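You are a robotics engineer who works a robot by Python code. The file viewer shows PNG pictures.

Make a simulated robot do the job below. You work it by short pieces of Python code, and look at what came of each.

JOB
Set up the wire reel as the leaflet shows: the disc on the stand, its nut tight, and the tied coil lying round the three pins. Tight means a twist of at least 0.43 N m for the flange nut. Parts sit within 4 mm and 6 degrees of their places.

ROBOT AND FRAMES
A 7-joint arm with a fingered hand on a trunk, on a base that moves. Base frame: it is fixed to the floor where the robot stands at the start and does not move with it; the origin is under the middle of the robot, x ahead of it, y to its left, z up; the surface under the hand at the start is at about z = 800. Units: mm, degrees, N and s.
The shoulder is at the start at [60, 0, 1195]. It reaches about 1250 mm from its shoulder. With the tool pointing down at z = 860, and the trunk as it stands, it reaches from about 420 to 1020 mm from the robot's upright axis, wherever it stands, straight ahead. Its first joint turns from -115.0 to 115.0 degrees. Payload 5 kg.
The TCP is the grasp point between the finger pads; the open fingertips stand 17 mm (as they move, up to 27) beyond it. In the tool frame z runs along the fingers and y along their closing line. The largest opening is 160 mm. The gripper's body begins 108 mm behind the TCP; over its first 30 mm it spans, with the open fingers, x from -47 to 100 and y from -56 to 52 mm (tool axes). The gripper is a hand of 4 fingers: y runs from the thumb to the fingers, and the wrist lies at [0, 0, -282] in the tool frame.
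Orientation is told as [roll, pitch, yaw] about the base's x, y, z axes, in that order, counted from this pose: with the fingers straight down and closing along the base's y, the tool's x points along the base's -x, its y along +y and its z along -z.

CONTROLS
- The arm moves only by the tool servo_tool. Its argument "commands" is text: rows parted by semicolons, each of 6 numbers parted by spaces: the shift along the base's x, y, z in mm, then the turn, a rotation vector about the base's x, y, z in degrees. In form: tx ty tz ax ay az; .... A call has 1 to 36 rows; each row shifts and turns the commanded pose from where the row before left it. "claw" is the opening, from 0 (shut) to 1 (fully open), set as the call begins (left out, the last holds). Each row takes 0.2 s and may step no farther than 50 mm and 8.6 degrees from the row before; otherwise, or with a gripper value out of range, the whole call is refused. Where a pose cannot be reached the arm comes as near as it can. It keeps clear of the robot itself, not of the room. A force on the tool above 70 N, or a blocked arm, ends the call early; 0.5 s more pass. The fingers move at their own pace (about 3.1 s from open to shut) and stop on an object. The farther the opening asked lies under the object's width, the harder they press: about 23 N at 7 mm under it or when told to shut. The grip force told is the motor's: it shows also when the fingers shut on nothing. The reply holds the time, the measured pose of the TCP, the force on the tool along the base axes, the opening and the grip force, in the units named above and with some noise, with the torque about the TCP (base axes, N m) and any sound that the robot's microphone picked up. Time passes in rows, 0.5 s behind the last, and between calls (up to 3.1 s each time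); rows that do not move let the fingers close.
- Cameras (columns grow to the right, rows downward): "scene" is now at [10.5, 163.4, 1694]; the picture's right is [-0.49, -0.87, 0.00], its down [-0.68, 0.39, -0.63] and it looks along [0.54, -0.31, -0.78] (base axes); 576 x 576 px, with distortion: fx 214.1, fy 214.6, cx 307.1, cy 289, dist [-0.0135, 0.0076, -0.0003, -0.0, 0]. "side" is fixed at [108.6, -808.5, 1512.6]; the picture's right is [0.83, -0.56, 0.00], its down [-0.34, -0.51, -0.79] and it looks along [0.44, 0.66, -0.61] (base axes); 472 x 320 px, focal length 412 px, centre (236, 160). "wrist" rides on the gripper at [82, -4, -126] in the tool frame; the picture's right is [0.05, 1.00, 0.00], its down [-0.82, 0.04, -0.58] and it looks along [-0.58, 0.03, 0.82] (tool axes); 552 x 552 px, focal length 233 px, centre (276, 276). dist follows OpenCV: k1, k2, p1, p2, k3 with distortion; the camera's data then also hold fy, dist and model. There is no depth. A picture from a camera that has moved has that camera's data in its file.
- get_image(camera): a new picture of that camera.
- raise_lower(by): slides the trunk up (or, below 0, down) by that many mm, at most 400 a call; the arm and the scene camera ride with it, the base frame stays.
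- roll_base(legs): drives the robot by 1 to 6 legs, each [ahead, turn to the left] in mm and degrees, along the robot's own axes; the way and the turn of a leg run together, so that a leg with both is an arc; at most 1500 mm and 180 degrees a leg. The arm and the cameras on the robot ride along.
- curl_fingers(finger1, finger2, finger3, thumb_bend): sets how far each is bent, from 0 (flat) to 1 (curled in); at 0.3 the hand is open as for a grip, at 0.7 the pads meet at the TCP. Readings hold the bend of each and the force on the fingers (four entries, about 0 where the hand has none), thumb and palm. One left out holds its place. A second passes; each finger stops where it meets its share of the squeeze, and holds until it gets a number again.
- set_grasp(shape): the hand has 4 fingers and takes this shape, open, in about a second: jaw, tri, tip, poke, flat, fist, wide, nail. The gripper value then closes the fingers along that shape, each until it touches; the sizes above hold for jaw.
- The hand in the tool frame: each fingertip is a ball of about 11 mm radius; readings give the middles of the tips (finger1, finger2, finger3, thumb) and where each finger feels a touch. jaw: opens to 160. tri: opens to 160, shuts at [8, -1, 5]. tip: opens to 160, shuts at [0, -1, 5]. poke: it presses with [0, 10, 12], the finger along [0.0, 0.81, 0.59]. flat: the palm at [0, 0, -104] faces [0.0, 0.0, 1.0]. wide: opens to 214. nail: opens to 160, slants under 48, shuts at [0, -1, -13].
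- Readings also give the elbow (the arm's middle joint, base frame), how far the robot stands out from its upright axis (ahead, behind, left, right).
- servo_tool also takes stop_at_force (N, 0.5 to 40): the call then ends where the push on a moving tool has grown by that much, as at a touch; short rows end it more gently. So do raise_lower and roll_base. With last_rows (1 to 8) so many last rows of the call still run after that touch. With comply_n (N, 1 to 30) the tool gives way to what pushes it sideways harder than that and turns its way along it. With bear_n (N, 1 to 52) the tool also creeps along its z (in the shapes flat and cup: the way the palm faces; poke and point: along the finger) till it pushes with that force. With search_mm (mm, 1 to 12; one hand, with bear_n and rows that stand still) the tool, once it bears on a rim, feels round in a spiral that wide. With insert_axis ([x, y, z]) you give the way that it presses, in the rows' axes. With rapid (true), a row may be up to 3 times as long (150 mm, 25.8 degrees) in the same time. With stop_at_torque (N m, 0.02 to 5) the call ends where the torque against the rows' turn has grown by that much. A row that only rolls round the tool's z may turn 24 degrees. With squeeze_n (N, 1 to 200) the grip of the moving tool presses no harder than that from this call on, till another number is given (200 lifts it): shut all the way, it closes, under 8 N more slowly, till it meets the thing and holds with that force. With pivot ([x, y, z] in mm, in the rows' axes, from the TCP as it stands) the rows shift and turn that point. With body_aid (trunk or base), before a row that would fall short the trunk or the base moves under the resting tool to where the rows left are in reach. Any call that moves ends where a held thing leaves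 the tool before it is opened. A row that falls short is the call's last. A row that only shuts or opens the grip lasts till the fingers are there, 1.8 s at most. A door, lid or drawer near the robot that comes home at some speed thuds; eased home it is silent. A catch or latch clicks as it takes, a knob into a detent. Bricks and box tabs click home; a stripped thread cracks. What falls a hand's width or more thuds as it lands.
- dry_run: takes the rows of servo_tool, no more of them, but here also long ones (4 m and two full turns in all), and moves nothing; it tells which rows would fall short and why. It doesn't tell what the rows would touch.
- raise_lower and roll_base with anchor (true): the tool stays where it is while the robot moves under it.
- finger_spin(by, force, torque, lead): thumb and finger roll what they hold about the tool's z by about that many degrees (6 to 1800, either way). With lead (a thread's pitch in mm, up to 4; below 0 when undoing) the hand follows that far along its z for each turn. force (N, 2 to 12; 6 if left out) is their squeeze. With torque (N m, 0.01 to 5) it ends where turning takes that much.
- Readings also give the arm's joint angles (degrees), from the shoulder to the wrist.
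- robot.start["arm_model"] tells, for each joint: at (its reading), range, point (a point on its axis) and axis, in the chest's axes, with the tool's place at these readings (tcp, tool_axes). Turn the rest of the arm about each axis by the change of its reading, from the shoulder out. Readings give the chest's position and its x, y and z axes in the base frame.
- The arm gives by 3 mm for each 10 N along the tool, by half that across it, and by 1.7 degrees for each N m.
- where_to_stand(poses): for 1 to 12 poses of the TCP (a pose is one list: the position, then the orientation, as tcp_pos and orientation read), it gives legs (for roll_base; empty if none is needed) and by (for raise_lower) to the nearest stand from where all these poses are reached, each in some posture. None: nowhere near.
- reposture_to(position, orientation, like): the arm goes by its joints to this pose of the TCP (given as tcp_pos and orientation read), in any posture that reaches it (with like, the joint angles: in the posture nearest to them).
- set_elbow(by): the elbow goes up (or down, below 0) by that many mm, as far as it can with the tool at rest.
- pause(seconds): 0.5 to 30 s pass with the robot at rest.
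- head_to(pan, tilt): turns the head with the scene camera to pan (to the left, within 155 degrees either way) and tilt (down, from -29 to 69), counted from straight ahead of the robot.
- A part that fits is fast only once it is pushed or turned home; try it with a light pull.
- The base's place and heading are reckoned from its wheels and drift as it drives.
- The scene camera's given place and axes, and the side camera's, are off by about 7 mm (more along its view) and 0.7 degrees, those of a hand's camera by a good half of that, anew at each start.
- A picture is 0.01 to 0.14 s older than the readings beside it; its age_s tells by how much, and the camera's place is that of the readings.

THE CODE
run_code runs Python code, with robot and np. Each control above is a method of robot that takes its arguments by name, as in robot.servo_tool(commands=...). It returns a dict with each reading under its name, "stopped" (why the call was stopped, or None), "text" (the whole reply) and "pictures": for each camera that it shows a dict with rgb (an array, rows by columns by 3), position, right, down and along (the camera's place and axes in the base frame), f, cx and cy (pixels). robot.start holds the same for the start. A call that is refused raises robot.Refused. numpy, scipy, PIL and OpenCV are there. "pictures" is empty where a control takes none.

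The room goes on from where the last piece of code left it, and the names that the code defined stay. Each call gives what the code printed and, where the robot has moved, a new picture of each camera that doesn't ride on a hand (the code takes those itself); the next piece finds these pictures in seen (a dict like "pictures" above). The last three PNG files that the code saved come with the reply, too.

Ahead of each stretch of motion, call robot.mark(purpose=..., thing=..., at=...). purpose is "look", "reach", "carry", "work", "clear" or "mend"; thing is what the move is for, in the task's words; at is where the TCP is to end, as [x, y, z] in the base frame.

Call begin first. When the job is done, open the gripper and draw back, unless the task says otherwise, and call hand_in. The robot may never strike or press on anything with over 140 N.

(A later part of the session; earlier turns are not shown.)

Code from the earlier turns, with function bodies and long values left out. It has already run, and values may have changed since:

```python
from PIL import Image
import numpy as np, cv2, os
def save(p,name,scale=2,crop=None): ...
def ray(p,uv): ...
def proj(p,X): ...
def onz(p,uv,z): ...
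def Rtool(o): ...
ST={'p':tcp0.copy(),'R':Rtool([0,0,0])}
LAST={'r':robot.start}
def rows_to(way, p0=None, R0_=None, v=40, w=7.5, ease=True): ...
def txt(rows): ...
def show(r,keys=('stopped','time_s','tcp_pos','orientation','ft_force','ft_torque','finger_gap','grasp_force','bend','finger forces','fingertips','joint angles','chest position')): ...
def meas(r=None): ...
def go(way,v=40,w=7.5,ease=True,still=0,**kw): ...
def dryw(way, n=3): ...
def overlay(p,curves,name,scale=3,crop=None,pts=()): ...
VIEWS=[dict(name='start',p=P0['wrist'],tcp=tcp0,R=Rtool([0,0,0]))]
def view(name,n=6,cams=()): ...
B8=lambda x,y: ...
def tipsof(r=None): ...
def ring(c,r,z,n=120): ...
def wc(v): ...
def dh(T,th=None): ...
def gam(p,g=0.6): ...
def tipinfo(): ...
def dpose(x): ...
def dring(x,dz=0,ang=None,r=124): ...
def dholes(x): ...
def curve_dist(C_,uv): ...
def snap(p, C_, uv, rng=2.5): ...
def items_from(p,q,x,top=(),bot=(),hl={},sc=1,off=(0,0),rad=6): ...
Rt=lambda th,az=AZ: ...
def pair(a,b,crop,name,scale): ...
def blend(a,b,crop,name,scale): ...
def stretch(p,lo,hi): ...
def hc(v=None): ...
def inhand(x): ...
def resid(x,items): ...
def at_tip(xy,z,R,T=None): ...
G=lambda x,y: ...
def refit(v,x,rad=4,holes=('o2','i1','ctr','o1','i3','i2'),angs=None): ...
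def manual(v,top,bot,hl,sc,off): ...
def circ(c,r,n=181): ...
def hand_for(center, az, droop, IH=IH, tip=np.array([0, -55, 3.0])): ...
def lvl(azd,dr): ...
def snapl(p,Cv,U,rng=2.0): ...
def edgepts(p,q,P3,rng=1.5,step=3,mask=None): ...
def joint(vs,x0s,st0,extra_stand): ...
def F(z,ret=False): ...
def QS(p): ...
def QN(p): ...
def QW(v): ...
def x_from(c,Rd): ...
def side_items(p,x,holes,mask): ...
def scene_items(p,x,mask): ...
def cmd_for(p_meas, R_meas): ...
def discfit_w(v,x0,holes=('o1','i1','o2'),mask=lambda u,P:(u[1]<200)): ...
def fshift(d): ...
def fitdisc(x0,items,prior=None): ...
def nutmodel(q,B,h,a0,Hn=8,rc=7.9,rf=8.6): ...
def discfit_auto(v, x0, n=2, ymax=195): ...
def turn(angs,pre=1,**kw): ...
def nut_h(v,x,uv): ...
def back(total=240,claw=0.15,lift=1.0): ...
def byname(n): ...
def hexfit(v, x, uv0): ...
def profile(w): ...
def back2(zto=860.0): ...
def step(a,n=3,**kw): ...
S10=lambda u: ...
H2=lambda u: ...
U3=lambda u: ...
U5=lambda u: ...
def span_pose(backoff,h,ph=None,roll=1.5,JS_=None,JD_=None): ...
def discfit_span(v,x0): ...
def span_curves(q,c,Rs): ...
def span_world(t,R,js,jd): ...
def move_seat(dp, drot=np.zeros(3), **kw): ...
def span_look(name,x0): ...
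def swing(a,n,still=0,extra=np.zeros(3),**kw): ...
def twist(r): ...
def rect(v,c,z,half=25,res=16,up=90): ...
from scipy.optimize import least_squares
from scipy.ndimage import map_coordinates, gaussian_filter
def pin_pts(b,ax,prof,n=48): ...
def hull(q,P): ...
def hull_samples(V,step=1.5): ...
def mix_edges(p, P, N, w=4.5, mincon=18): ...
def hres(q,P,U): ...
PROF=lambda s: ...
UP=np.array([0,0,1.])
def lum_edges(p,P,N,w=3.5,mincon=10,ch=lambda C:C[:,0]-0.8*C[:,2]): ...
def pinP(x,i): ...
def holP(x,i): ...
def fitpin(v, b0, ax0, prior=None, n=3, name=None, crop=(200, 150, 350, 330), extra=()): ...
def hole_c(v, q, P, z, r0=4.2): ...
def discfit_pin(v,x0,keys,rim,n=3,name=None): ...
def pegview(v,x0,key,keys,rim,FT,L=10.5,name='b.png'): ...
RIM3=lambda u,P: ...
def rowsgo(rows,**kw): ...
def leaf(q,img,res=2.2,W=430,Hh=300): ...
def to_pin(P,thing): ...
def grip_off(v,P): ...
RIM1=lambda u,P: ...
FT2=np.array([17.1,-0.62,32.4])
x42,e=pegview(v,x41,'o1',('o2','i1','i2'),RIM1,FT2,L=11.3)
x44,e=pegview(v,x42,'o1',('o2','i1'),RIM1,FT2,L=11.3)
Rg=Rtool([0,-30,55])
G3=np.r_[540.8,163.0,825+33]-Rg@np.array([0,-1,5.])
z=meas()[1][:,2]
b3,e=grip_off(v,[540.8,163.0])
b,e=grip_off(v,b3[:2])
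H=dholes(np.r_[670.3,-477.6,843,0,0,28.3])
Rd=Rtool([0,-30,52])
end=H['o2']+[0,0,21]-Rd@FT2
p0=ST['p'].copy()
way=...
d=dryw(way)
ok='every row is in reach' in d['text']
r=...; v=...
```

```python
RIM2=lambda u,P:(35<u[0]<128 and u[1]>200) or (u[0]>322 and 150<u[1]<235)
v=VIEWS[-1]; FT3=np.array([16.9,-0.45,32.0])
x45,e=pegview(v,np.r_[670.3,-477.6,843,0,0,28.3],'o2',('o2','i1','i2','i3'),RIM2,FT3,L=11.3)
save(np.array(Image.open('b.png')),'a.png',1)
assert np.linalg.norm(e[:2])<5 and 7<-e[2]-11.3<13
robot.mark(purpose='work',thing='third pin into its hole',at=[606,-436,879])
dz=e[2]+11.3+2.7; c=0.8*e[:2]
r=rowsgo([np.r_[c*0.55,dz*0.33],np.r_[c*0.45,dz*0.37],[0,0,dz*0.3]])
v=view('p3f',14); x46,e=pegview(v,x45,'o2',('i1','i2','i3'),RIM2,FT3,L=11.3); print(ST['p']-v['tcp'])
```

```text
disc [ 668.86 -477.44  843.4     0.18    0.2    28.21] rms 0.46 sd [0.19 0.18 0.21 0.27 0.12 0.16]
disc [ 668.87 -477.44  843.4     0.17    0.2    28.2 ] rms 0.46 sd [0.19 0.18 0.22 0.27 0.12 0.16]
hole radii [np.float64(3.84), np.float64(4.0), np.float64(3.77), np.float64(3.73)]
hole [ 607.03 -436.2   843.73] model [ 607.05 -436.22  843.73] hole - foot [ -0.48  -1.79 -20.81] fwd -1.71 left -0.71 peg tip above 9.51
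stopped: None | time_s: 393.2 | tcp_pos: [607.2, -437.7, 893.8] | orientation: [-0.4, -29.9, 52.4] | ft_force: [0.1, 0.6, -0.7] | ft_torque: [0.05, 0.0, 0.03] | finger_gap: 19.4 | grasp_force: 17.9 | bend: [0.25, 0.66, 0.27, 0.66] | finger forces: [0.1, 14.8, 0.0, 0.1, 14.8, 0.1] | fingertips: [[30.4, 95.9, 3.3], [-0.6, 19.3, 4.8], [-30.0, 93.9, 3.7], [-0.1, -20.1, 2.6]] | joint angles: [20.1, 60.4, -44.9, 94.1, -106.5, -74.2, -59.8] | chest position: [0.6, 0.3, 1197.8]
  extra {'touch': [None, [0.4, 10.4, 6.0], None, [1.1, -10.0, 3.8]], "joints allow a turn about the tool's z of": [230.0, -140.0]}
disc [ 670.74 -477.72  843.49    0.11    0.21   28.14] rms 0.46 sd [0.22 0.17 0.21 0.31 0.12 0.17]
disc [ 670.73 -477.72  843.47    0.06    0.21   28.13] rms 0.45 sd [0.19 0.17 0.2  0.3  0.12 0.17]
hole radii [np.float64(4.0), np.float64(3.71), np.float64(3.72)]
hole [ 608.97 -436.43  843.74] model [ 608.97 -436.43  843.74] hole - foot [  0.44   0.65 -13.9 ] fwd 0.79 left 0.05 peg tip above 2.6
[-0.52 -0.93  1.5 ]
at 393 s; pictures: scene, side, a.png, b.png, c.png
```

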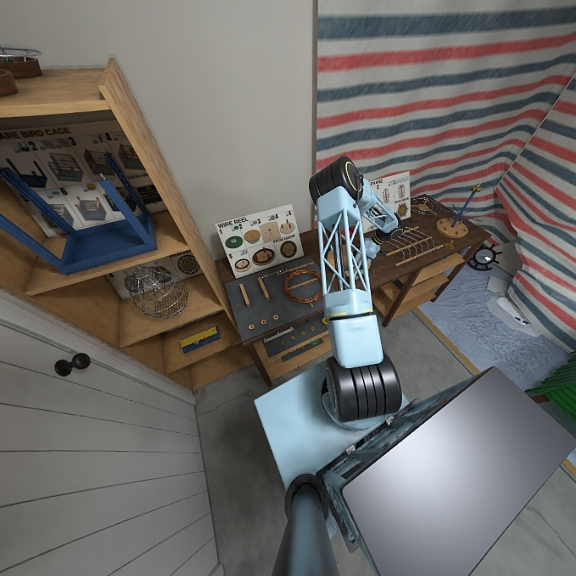

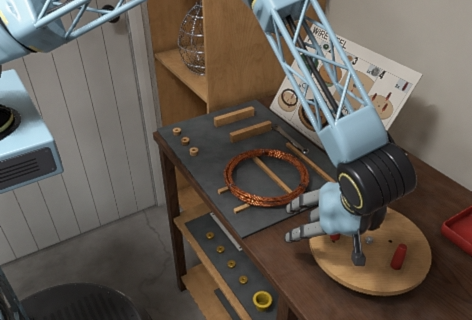

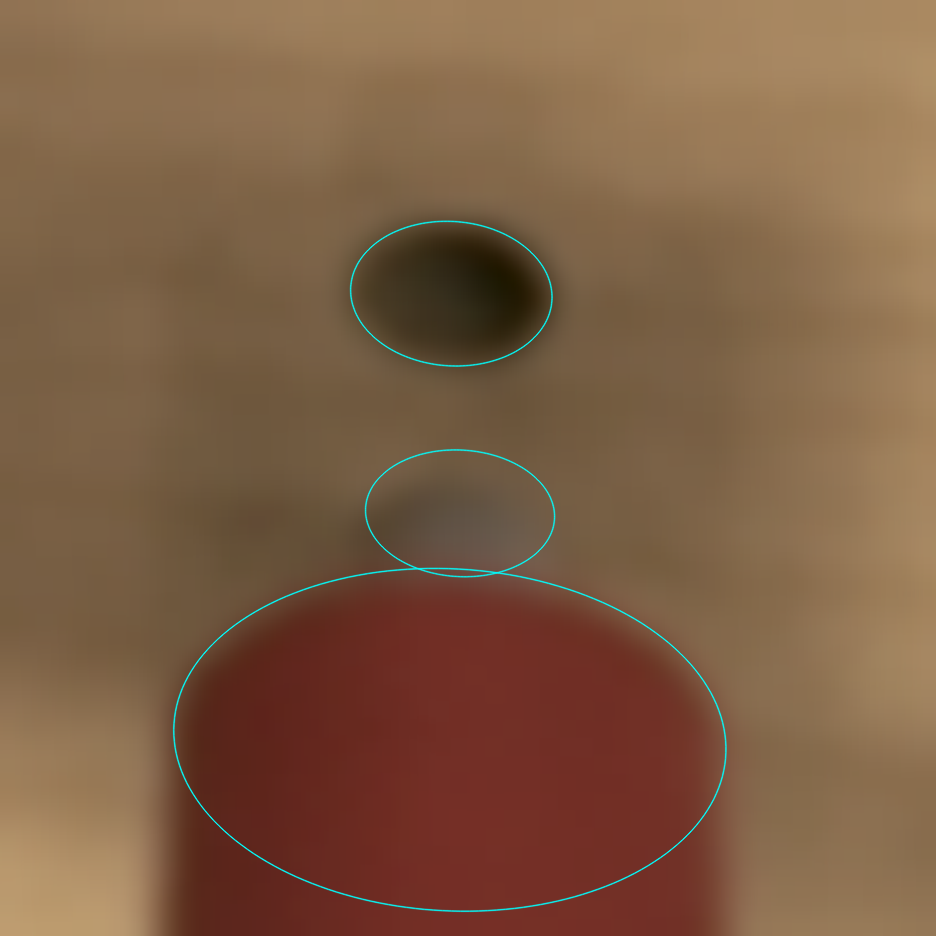

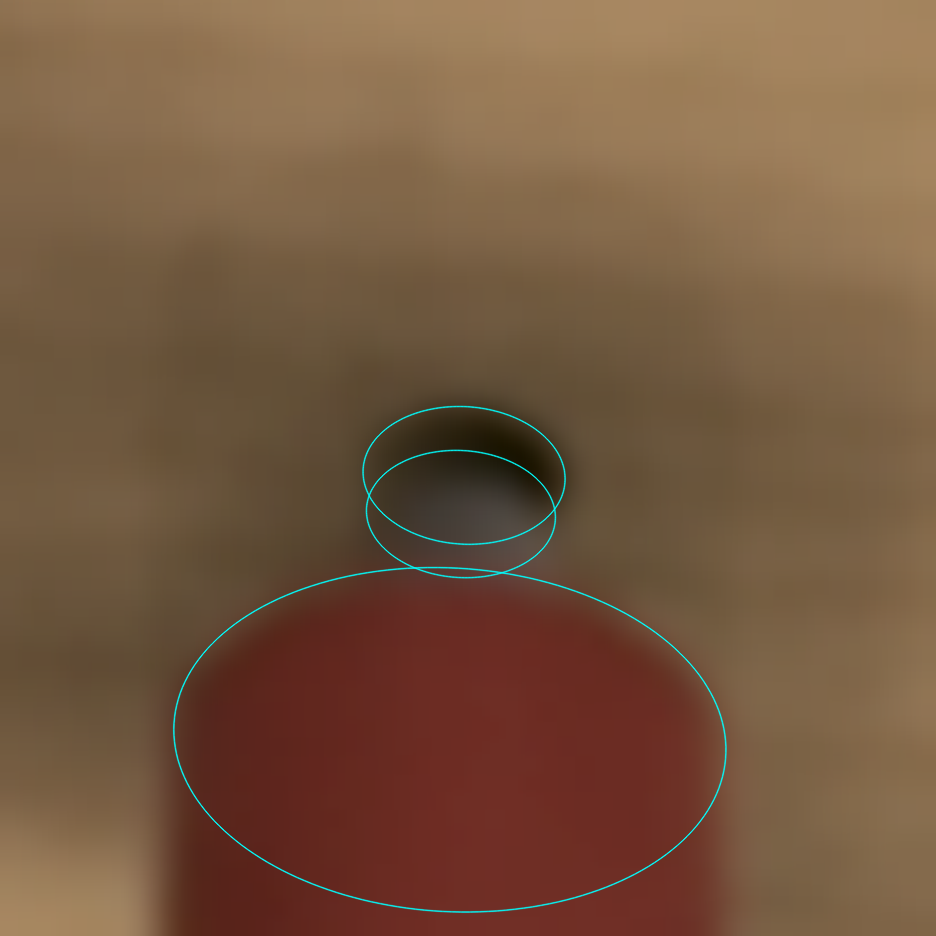

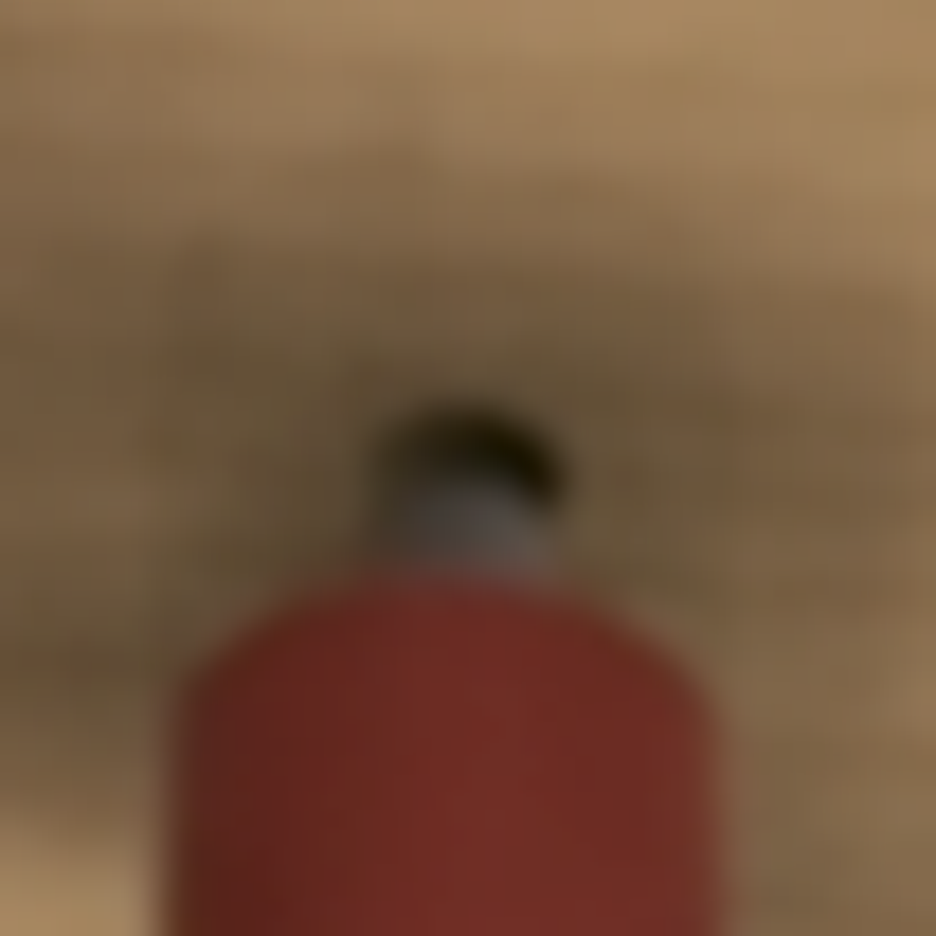

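```python
r=rowsgo([[0.25,0.35,-0.8],[0.1,0.2,-1.0],[0,0,-1],[0,0,-1],[0,0,-1.2]]+[[0,0,-1.5]]*12,stop_at_force=5)
v=view('p3g',14); x47,e=pegview(v,x46,'o2',('i1','i2'),RIM2,FT3,L=11.3); save(gam(v['p'],0.8),'a.png',2)
```

```text
stopped: stopped in row 16: the force on the tool changed by as much as was asked; the commanded pose now lies on the row's line, as far along as the tool got | time_s: 396.9 | tcp_pos: [607.2, -437.6, 876.7] | orientation: [-0.4, -29.9, 52.4] | ft_force: [0.3, 0.2, 2.9] | ft_torque: [0.02, -0.02, 0.0] | finger_gap: 19.4 | grasp_force: 17.6 | bend: [0.25, 0.66, 0.27, 0.66] | finger forces: [0.0, 15.7, 0.0, 0.0, 15.8, 0.0] | fingertips: [[30.4, 95.9, 3.3], [-0.6, 19.3, 4.8], [-30.0, 93.9, 3.7], [-0.3, -18.4, 2.8]] | joint angles: [20.5, 61.6, -44.1, 94.0, -105.6, -73.4, -60.6] | chest position: [0.5, 0.3, 1197.8]
  extra {'touch': [None, [-0.6, 11.2, 5.9], None, [1.4, -10.3, 3.2]], "joints allow a turn about the tool's z of": [230.0, -140.0], 'stopped in row 16': "the force on the tool changed by as much as was asked; the commanded pose now lies on the row's line, as far along as the tool got"}
disc [ 670.34 -478.16  843.63   -0.67   -1.6    28.34] rms 0.56 sd [0.21 0.12 0.17 0.46 0.12 0.13]
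disc [ 670.32 -478.15  843.73   -0.7    -1.8    28.32] rms 0.25 sd [0.21 0.13 0.17 0.44 0.11 0.14]
hole radii [np.float64(4.07), np.float64(3.93)]
hole [ 608.45 -437.07  841.28] model [ 608.45 -437.07  841.28] hole - foot [-0.07 -0.09  0.74] fwd -0.12 left -0.0 peg tip above -12.04
at 397 s; pictures: scene, side, b.png, c.png, a.png
```

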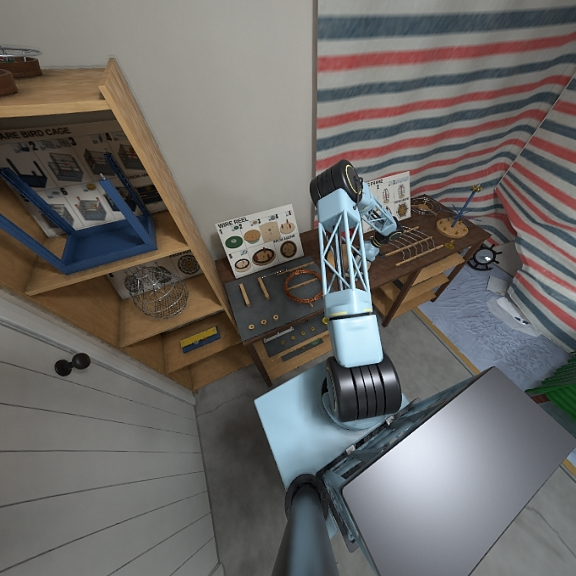

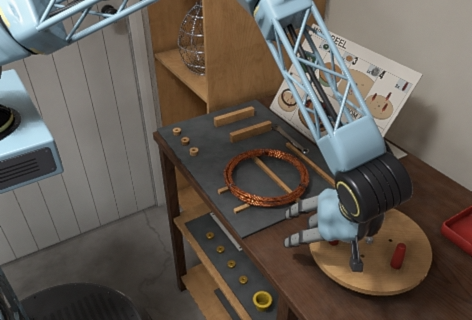

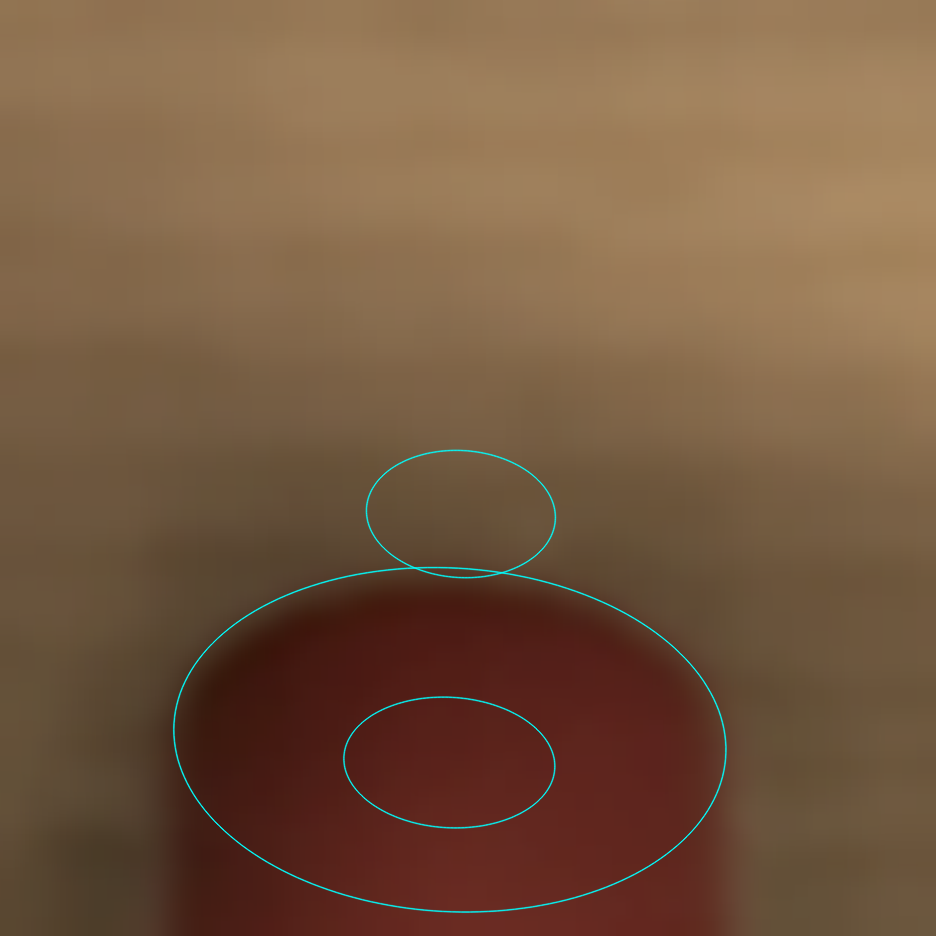

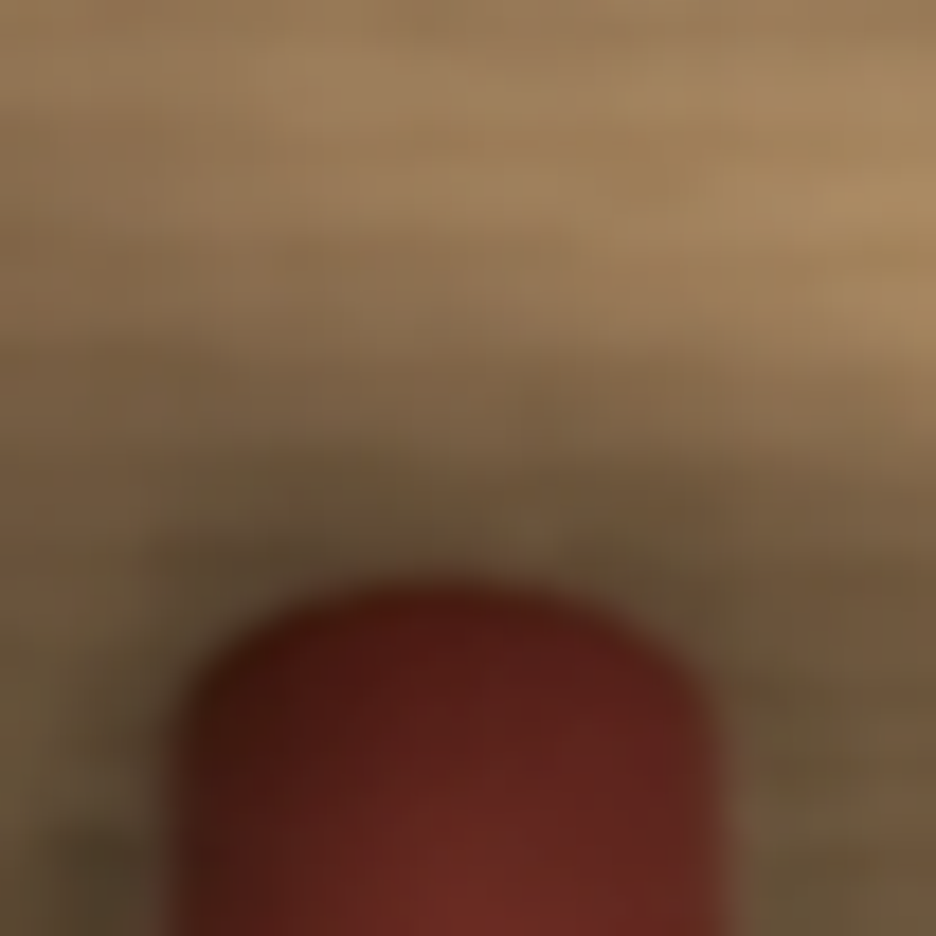

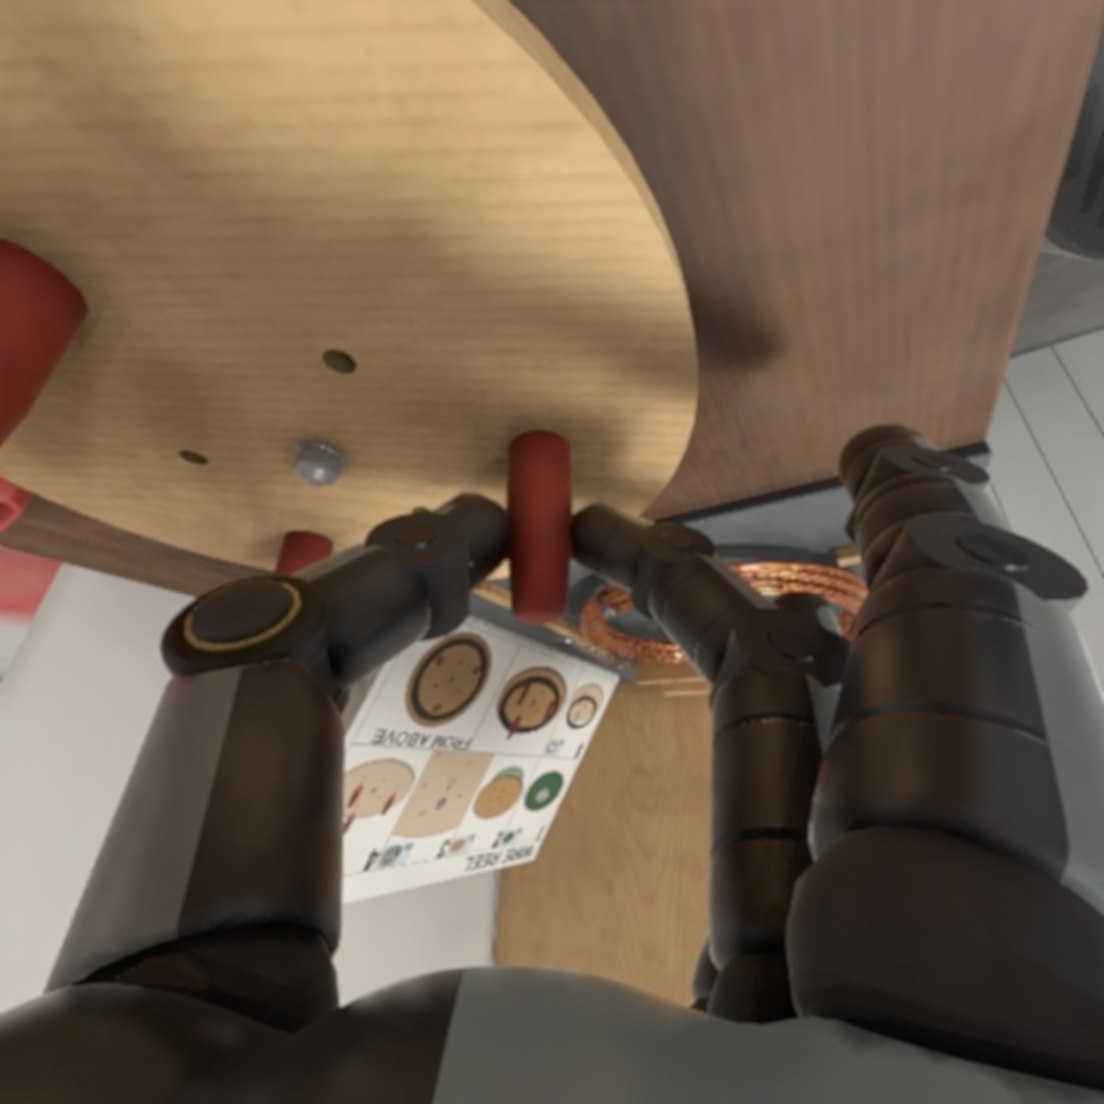

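```python
robot.mark(purpose='clear',thing='third pin',at=[595,-452,912])
r=rowsgo([[0,0,0]]*4,claw=0.28)
v=view('p3h',8); 
b,a=fitpin(v,dholes(x46)['o2'],UP,prior=lambda b,a:list(np.degrees(a[:2])/1.5)); print(b-dholes(x46)['o2'])
sd=byname('p3b')[0]['side']; qs=QS(sd)
def rectv(q,img,c,z,half,res):
    n=int(2*half*res); g=(np.arange(n)-n/2)/res; X,Y=np.meshgrid(g,g); P=np.stack([c[0]+X,c[1]-Y,np.full_like(X,z)],-1).reshape(-1,3)
    U=np.array(proj(q,P)); U[(P-q['position'])@q['along']<5]=-10; U=U.reshape(n,n,2).astype(np.float32)
    return cv2.remap(img.astype(np.uint8),U[...,0]-0.5,U[...,1]-0.5,cv2.INTER_CUBIC)
Image.fromarray(rectv(qs,gam(sd,0.8)['rgb'],(632,-165),832,170,3)).save('a.png')
cc=np.array([632,-165,832.]); cand=[]
for i,d in enumerate(VIEWS):
    try:
        q=QW(d); U=proj(q,circ(cc,100)); z=(circ(cc,100)-q['position'])@q['along']
        fr=np.mean((z>0)&(U[:,0]>0)&(U[:,0]<552)&(U[:,1]>0)&(U[:,1]<250))
        if fr>0.3: cand.append((i,d['name'],round(fr,2),round(np.linalg.norm(cc-q['position']))))
    except Exception as ex: pass
print(cand)
ims=[leaf(QW(byname(n)[0]),byname(n)[0]['p']['rgb']) for n in ('s1','s2')]
Image.fromarray(np.vstack(ims)).save('b.png')
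```

```text
stopped: None | time_s: 398.9 | tcp_pos: [606.1, -436.0, 876.1] | orientation: [-0.4, -29.9, 52.4] | ft_force: [-0.1, 0.0, 0.3] | ft_torque: [0.02, -0.03, -0.01] | finger_gap: 46.6 | grasp_force: 0.1 | bend: [0.02, 0.59, 0.02, 0.58] | finger forces: [0.0, 0.0, 0.0, 0.0, 0.0, 0.1] | fingertips: [[29.4, 124.0, -14.3], [0.1, 32.5, 5.6], [-30.2, 123.8, -15.2], [-0.2, -35.0, 4.0]] | joint angles: [20.5, 61.6, -44.1, 93.9, -105.6, -73.4, -60.6] | chest position: [0.6, 0.2, 1197.8]
  extra {'mean force': [-0.09, -0.01, 0.79], "joints allow a turn about the tool's z of": [230.0, -140.0]}
pin foot [ 606.9  -435.77  843.58] axis(deg off up) [1.69 1.69] sd [0.25 0.3  0.23 0.61 1.48] rms px 0.3 237
[-2.07  0.66 -0.16]
[(0, 'start', np.float64(1.0), 496), (40, 'n1', np.float64(0.35), 195), (86, 'p1a', np.float64(0.41), 285), (102, 'p2b', np.float64(0.49), 285)]
at 399 s; pictures: scene, side, a.png, b.png
```

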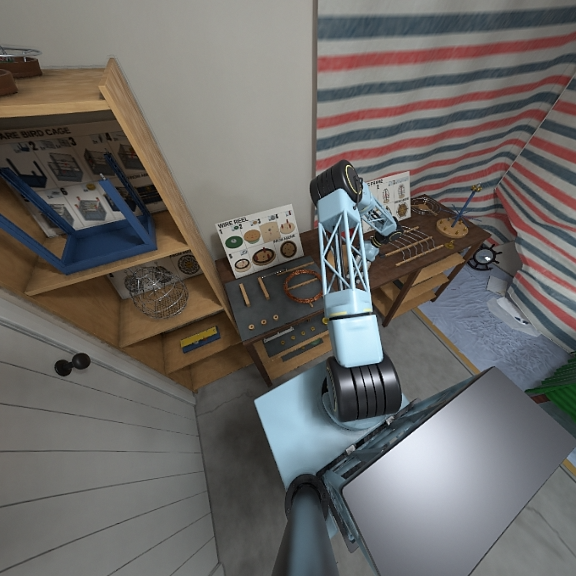

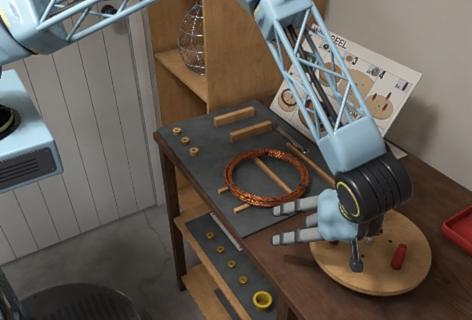

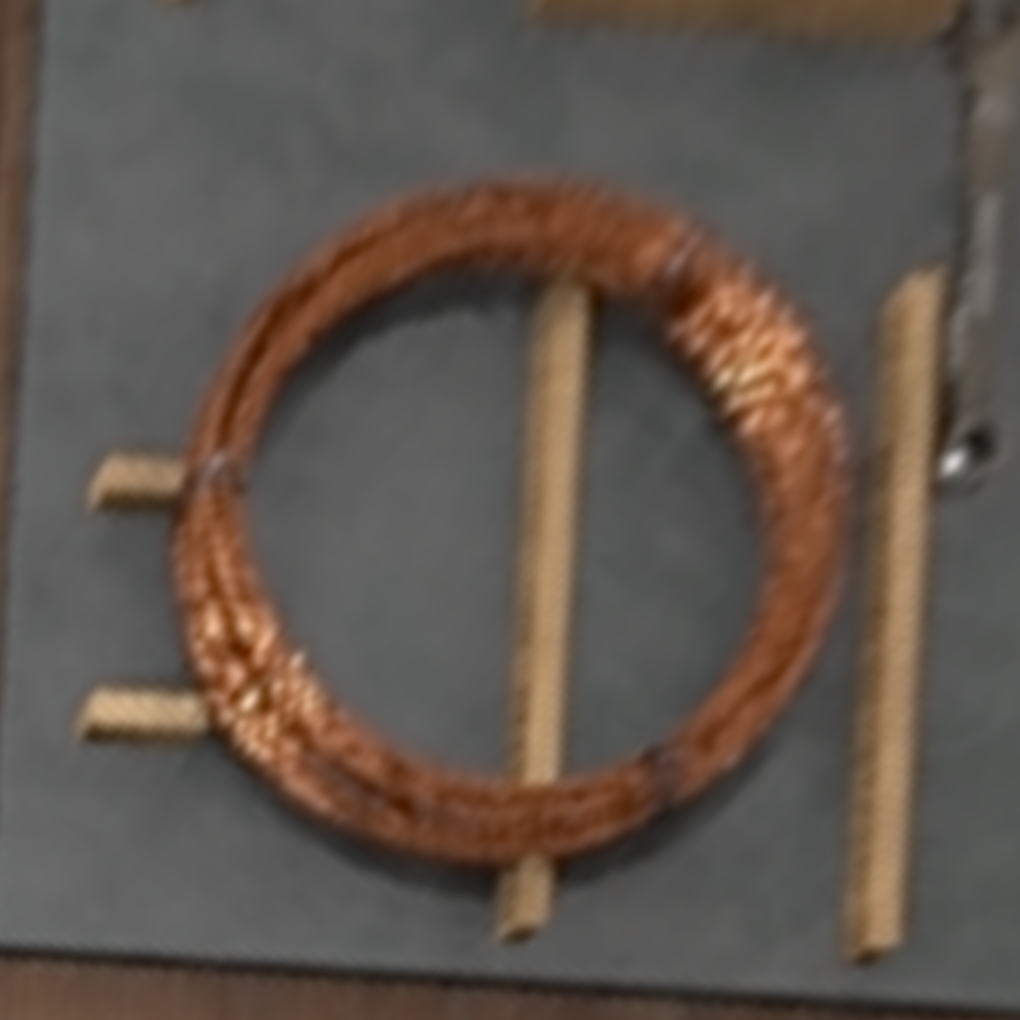

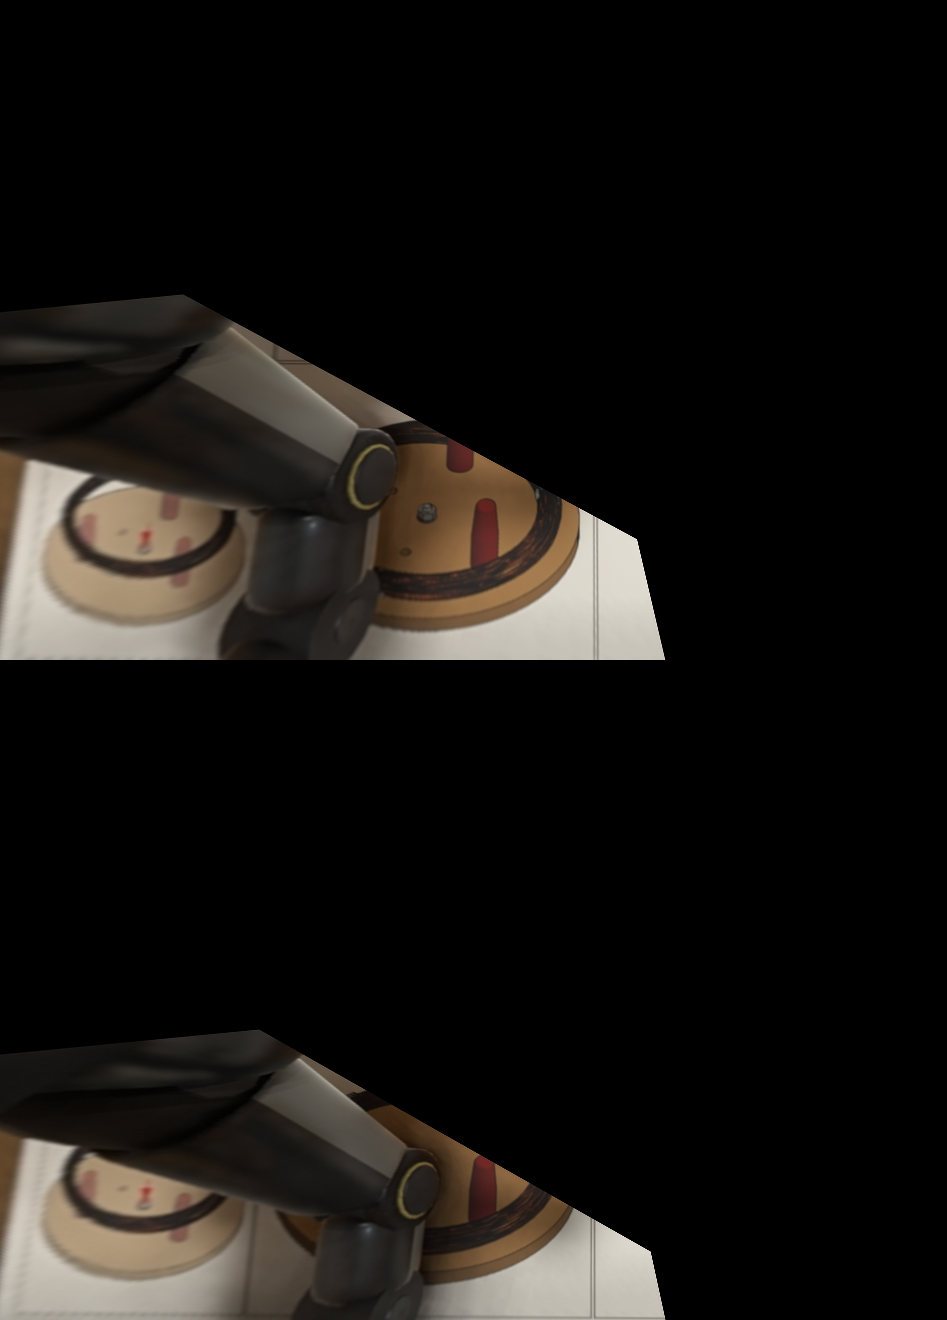

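```python
def rays(q,U):
    return np.array([ray(q,u) for u in U])
def ringpts(c,nrm,R,n=240):
    nrm=nrm/np.linalg.norm(nrm); e1=np.array([1.,0,0])-nrm*nrm[0]; e1/=np.linalg.norm(e1); e2=np.cross(nrm,e1)
    a=np.linspace(0,2*np.pi,n,endpoint=False); return c+R*(np.cos(a)[:,None]*e1+np.sin(a)[:,None]*e2), -np.sin(a)[:,None]*e1+np.cos(a)[:,None]*e2
def ring_sil(q,c,nrm,R,r,n=240):
    P,T=ringpts(c,nrm,R,n); d=P-q['position']; s=np.cross(T,d); s/=np.linalg.norm(s,axis=1)[:,None]
    ok=d@q['along']>25
    return P,s,ok
def coil_edges(q,p,c,nrm,R,r,w=5,mask=None,n=240,mincon=22,ch=lambda C:C[:,0]-C[:,2]):
    P,s,ok=ring_sil(q,c,nrm,R,r,n); out=[]; Hh,W=p['rgb'].shape[:2]; a=p['rgb'].astype(float)
    for sg in(1,-1):
        A=P+sg*r*s; U=proj(q,A); U2=proj(q,A+sg*s)
        for i in range(n):
            u=U[i]
            if not ok[i] or not(8<u[0]<W-8 and 8<u[1]<Hh-8) or (mask and not mask(u)): continue
            nn=U2[i]-u; ppm=np.linalg.norm(nn); nn/=ppm; ww=max(3,w*ppm); t=np.arange(-ww,ww+.01,0.25); S=u+t[:,None]*nn
            C=np.stack([map_coordinates(a[...,k],[S[:,1]-0.5,S[:,0]-0.5],order=1,mode='nearest') for k in range(3)],1); f=gaussian_filter(ch(C),2)
            bg=f[-4:].mean(); fg=np.percentile(f[:len(f)//2],75)
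            if fg-bg<mincon or bg>18: continue
            j=np.where(f>bg+0.45*(fg-bg))[0].max()
            if j>=len(t)-4: continue
            out.append(u+nn*t[j])
    return np.array(out).reshape(-1,2)
def ray_ring(o,D,c,nrm,R):
    P,_=ringpts(c,nrm,R,720); V=P-o; al=D@V.T; d2=(V**2).sum(1)[None]-al**2; d2[al<0]=1e9
    return np.sqrt(np.clip(d2.min(1),0,None))
def unit_rays(q,U):
    D=np.array([ray(q,u) for u in U]); D=D[:,-1] if D.ndim==3 else D; return D/np.linalg.norm(D,axis=1)[:,None]
src=[(QW(d),d['p'],d['name'],lambda u:u[1]<225) for d in [byname('p1a')[0],byname('p2b')[0],byname('sb1')[0],byname('s1')[0],byname('n1')[0],byname('p1d')[0]]]+[(qs,sd,'side',None)]
y=np.array([632,-168,832,100,12.])
for it in range(3):
    EE=[(q,coil_edges(q,p,y[:3],UP,y[3],y[4],w=7 if it==0 else 5,mask=m)) for q,p,n,m in src]
    DD=[(q['position'],unit_rays(q,E),1.0 if i<6 else 0.5) for i,(q,E) in enumerate(EE) if len(E)]
    o=least_squares(lambda y:np.concatenate([w*(ray_ring(o_,D,y[:3],UP,y[3])-y[4]) for o_,D,w in DD]),y,loss='soft_l1',f_scale=1.0,diff_step=1e-4); y=o.x
    print(y,np.sqrt(np.mean(o.fun**2)),[len(E) for q,E in EE])
COIL=y.copy()
tiles=[]
for (q,p,n,m),(q_,E) in zip(src,EE):
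    P,s,ok=ring_sil(q,y[:3],UP,y[3],y[4]); 
    cur=[]
    for sg in(1,-1):
        U=proj(q,P+sg*y[4]*s); idx=np.where(ok)[0]
        for part in np.split(idx,np.where(np.diff(idx)>1)[0]+1): 
            if len(part)>1: cur.append(np.clip(U[part],-2000,2000))
    overlay(gam(p,0.8),cur,'t.png',1.4,(0,0,552,300) if n!='side' else (0,0,552,300),pts=E[::6]); tiles.append(np.array(Image.open('t.png')))
tiles.append(tiles[-1]*0)
Image.fromarray(np.vstack([np.hstack(tiles[i:i+2]) for i in (0,2,4,6)])).save('a.png')
```

```text
[ 632.1  -166.41  830.4   100.14   10.03] 0.8738838617733047 [153, 189, 53, 81, 166, 67, 413]
[ 632.1  -166.25  830.17  100.07    9.86] 0.6688176576725242 [159, 189, 66, 85, 167, 83, 419]
[ 632.09 -166.24  830.16  100.06    9.84] 0.6669611922805052 [159, 190, 68, 86, 167, 85, 419]
at 399 s; pictures: t.png, a.png
```

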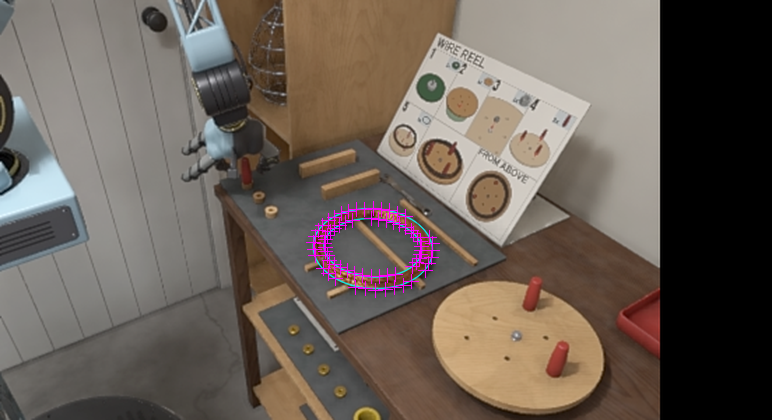

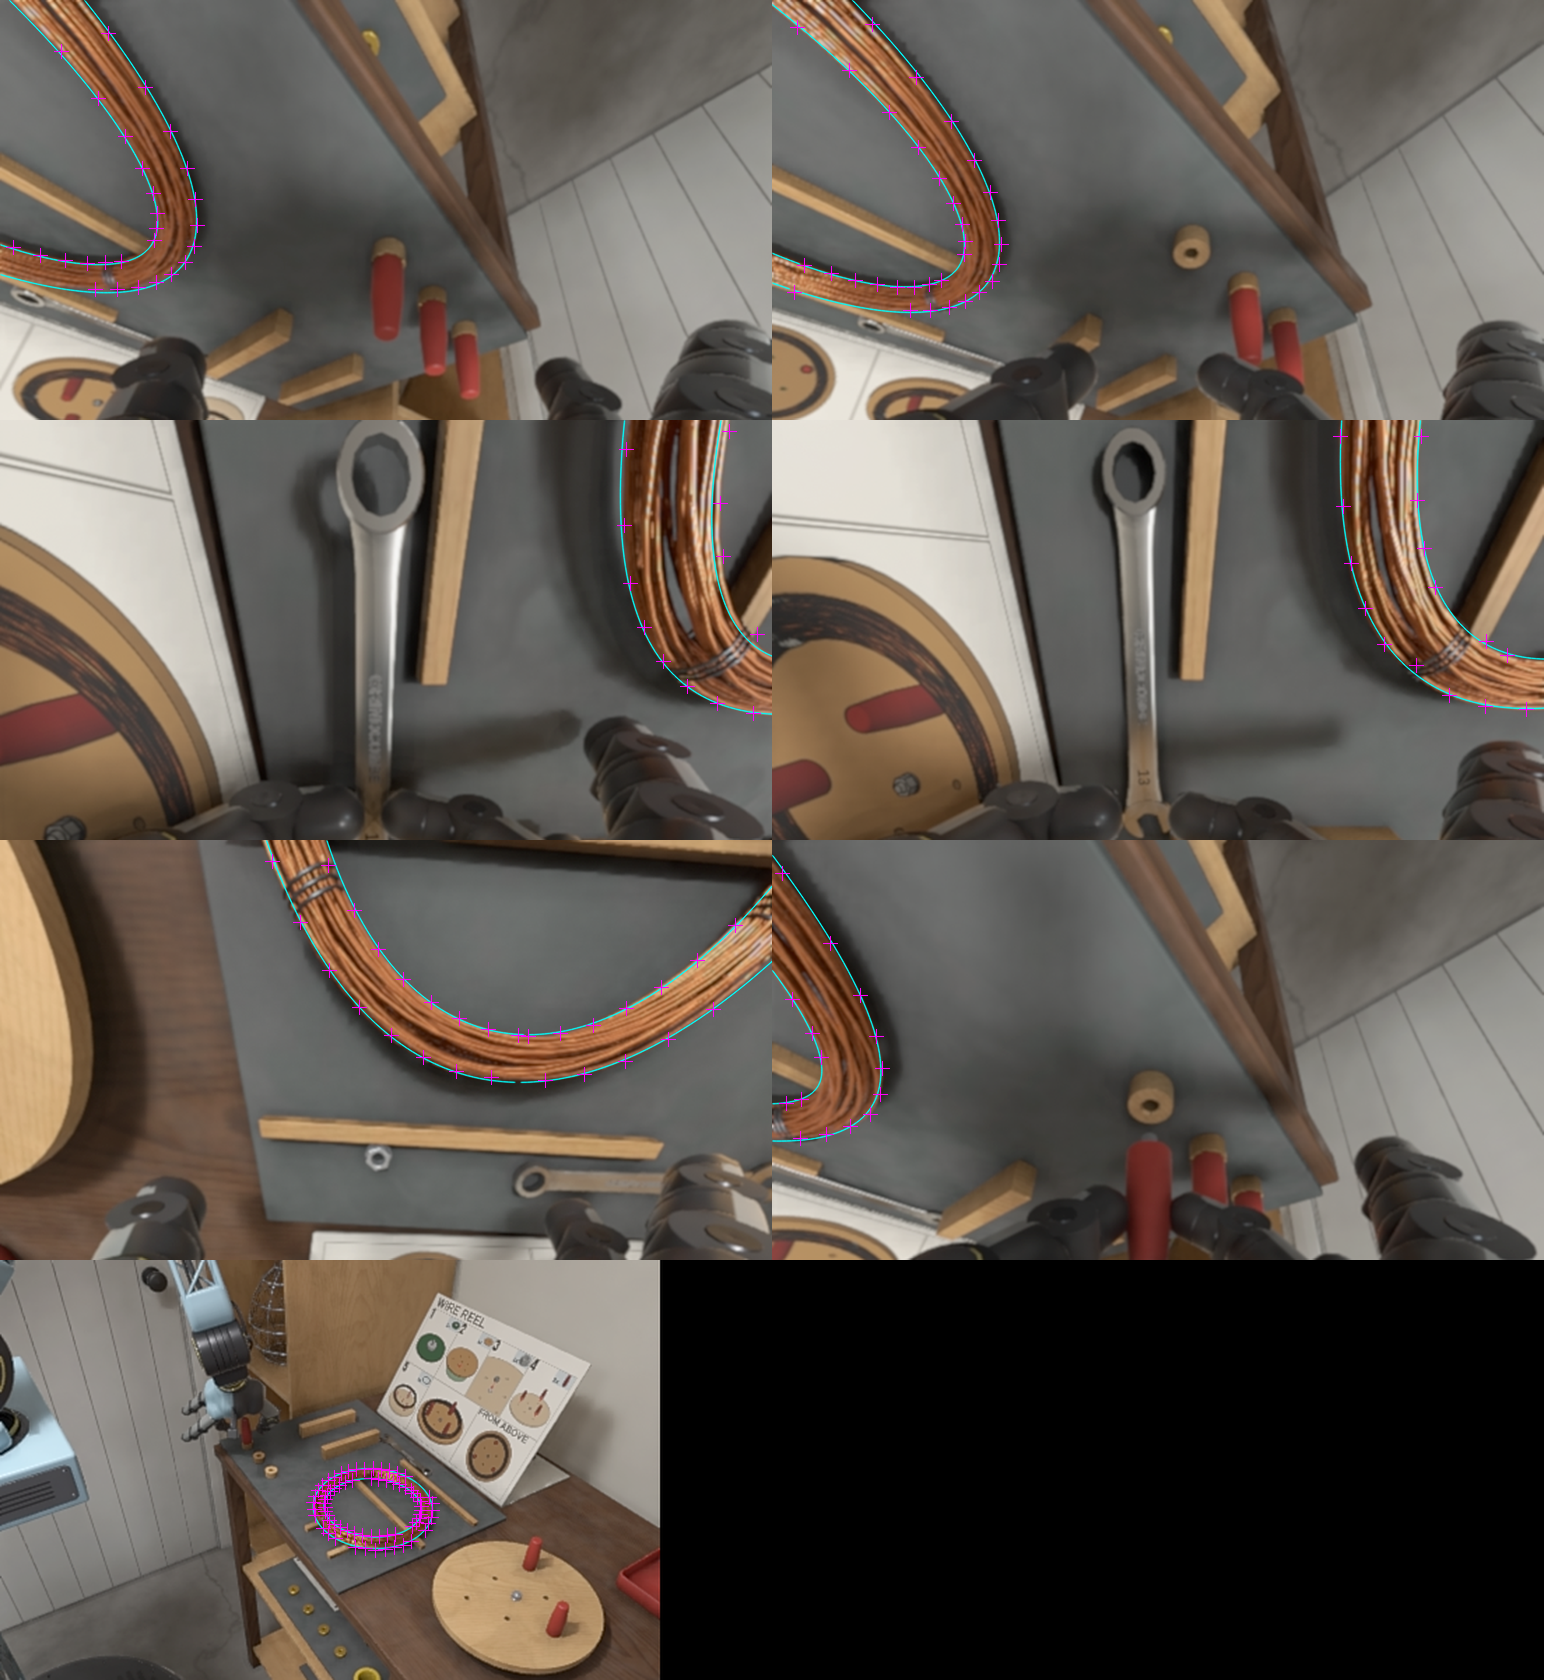

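```python
d=byname('n1')[0]; q=QW(d)
t1=onz(q,(312/1.4,(885-840)/1.4),838); print('tie',t1,np.degrees(np.arctan2(t1[1]+166.2,t1[0]-632.1)))
d=byname('s1')[0]; q=QW(d)
t1=onz(q,((1445-772)/1.4,(653-420)/1.4),836); print('tie',t1,np.degrees(np.arctan2(t1[1]+166.2,t1[0]-632.1)))
ims=[rectv(qs,gam(sd,0.8)['rgb'],(660,-240),820,80,5),rectv(QW(byname('n1')[0]),gam(byname('n1')[0]['p'],0.8)['rgb'],(660,-240),820,80,5)]
im=np.hstack(ims).copy()
for k in (0,800):
    for g in range(0,800,50):
        cv2.line(im,(k+g,0),(k+g,800),(0,200,200),1); cv2.line(im,(k,g),(k+800,g),(0,200,200),1)
        cv2.putText(im,str(580+g//5),(k+g+2,12),0,0.4,(255,255,0)); cv2.putText(im,str(-160-g//5),(k+2,g+24),0,0.4,(255,255,0))
Image.fromarray(im).save('a.png')
```

```text
tie [ 676.34 -255.91  838.  ] -63.748537120009445
tie [686.66 -81.9  836.  ] 57.08912167159647
at 399 s; pictures: a.png
```

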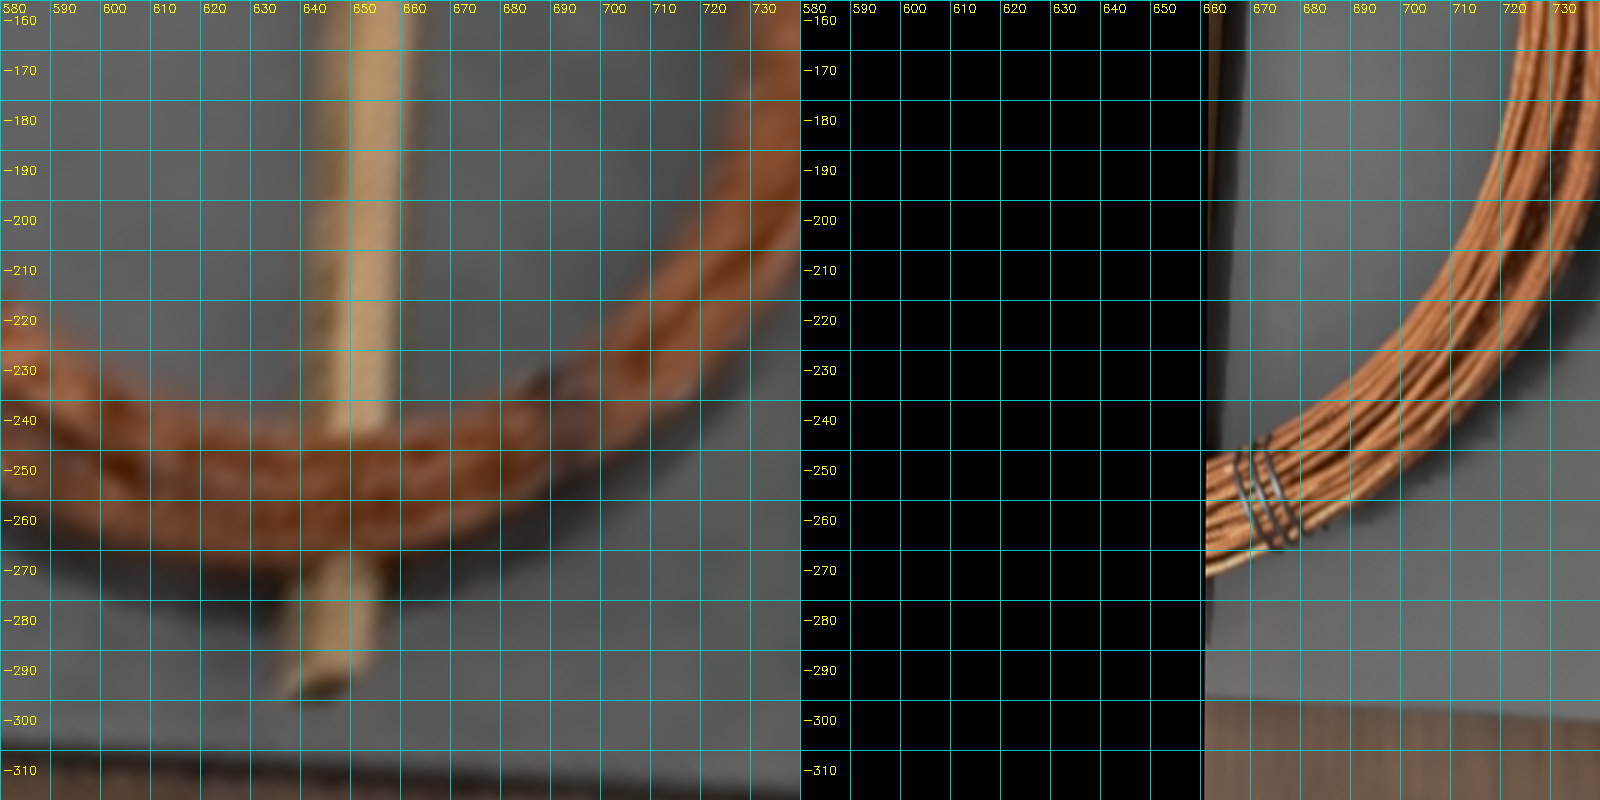

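```python
PHI=np.radians(-62.5); er=np.array([np.cos(PHI),np.sin(PHI),0]); Rc=Rtool([0,0,27.5])
GC=COIL[:3]+100*er-Rc@np.array([0,-0.8,5.2]); print(GC)
z=meas()[1][:,2]
way=[(ST['p']-36*z,None),(ST['p']-62*z+[5,18,10],Rtool([0,-27,50])),(np.array([635,-340,935.]),Rtool([0,-10,36])),(GC+[-2,-4,55],Rc)]
d=dryw(way)
if 'every row is in reach' in d['text']:
    robot.mark(purpose='reach',thing='coil',at=list(np.round(GC)))
    r=go(way,v=28,w=6)
    r=robot.set_grasp(shape='jaw'); LAST['r']=r; show(r)
    v=view('k1',10,('side',)); save(gam(v['p'],0.8),'a.png',2); save(v['side'],'b.png',4,(200,110,472,320))
```

```text
[ 677.89 -254.23  835.36]
every row is in reach
fingertips at the last pose, as now bent (base frame): [[592.0, -161.0, 906.0], [660.0, -228.0, 884.0], [645.0, -134.0, 906.0], [692.0, -289.0, 886.0]]
stopped: None | time_s: 401.7 | tcp_pos: [676.4, -257.1, 890.1] | orientation: [0.3, 0.3, 27.4] | ft_force: [0.7, -0.3, 0.5] | ft_torque: [-0.04, 0.0, -0.02] | finger_gap: 46.6 | grasp_force: 0.0 | bend: [0.02, 0.59, 0.02, 0.58] | finger forces: [0.0, 0.1, 0.0, 0.1, 0.0, 0.0] | fingertips: [[29.4, 124.0, -14.3], [0.1, 32.5, 5.6], [-30.2, 123.8, -15.2], [-0.2, -35.0, 4.0]] | joint angles: [-17.4, 62.7, -59.0, 102.4, -115.1, -57.2, -7.1] | chest position: [0.7, 0.6, 1197.8]
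  extra {"joints allow a turn about the tool's z of": [180.0, -200.0]}
stopped: None | time_s: 402.6 | tcp_pos: [676.6, -257.4, 890.1] | orientation: [0.2, 0.1, 27.6] | ft_force: [-0.8, 0.4, -0.7] | ft_torque: [-0.03, 0.02, -0.01] | finger_gap: 159.8 | grasp_force: 0.0 | bend: [0.29, 0.32, 0.3, 0.3] | finger forces: [0.1, 0.1, 0.1, 0.1, 0.0, 0.0] | fingertips: [[30.6, 91.2, 6.2], [0.2, 87.5, 8.9], [-29.6, 91.8, 5.2], [-0.3, -88.8, 5.9]] | joint angles: [-17.3, 62.6, -59.0, 102.4, -115.0, -57.1, -7.3] | chest position: [0.6, 0.4, 1197.8]
at 403 s; pictures: scene, side, a.png, b.png
```

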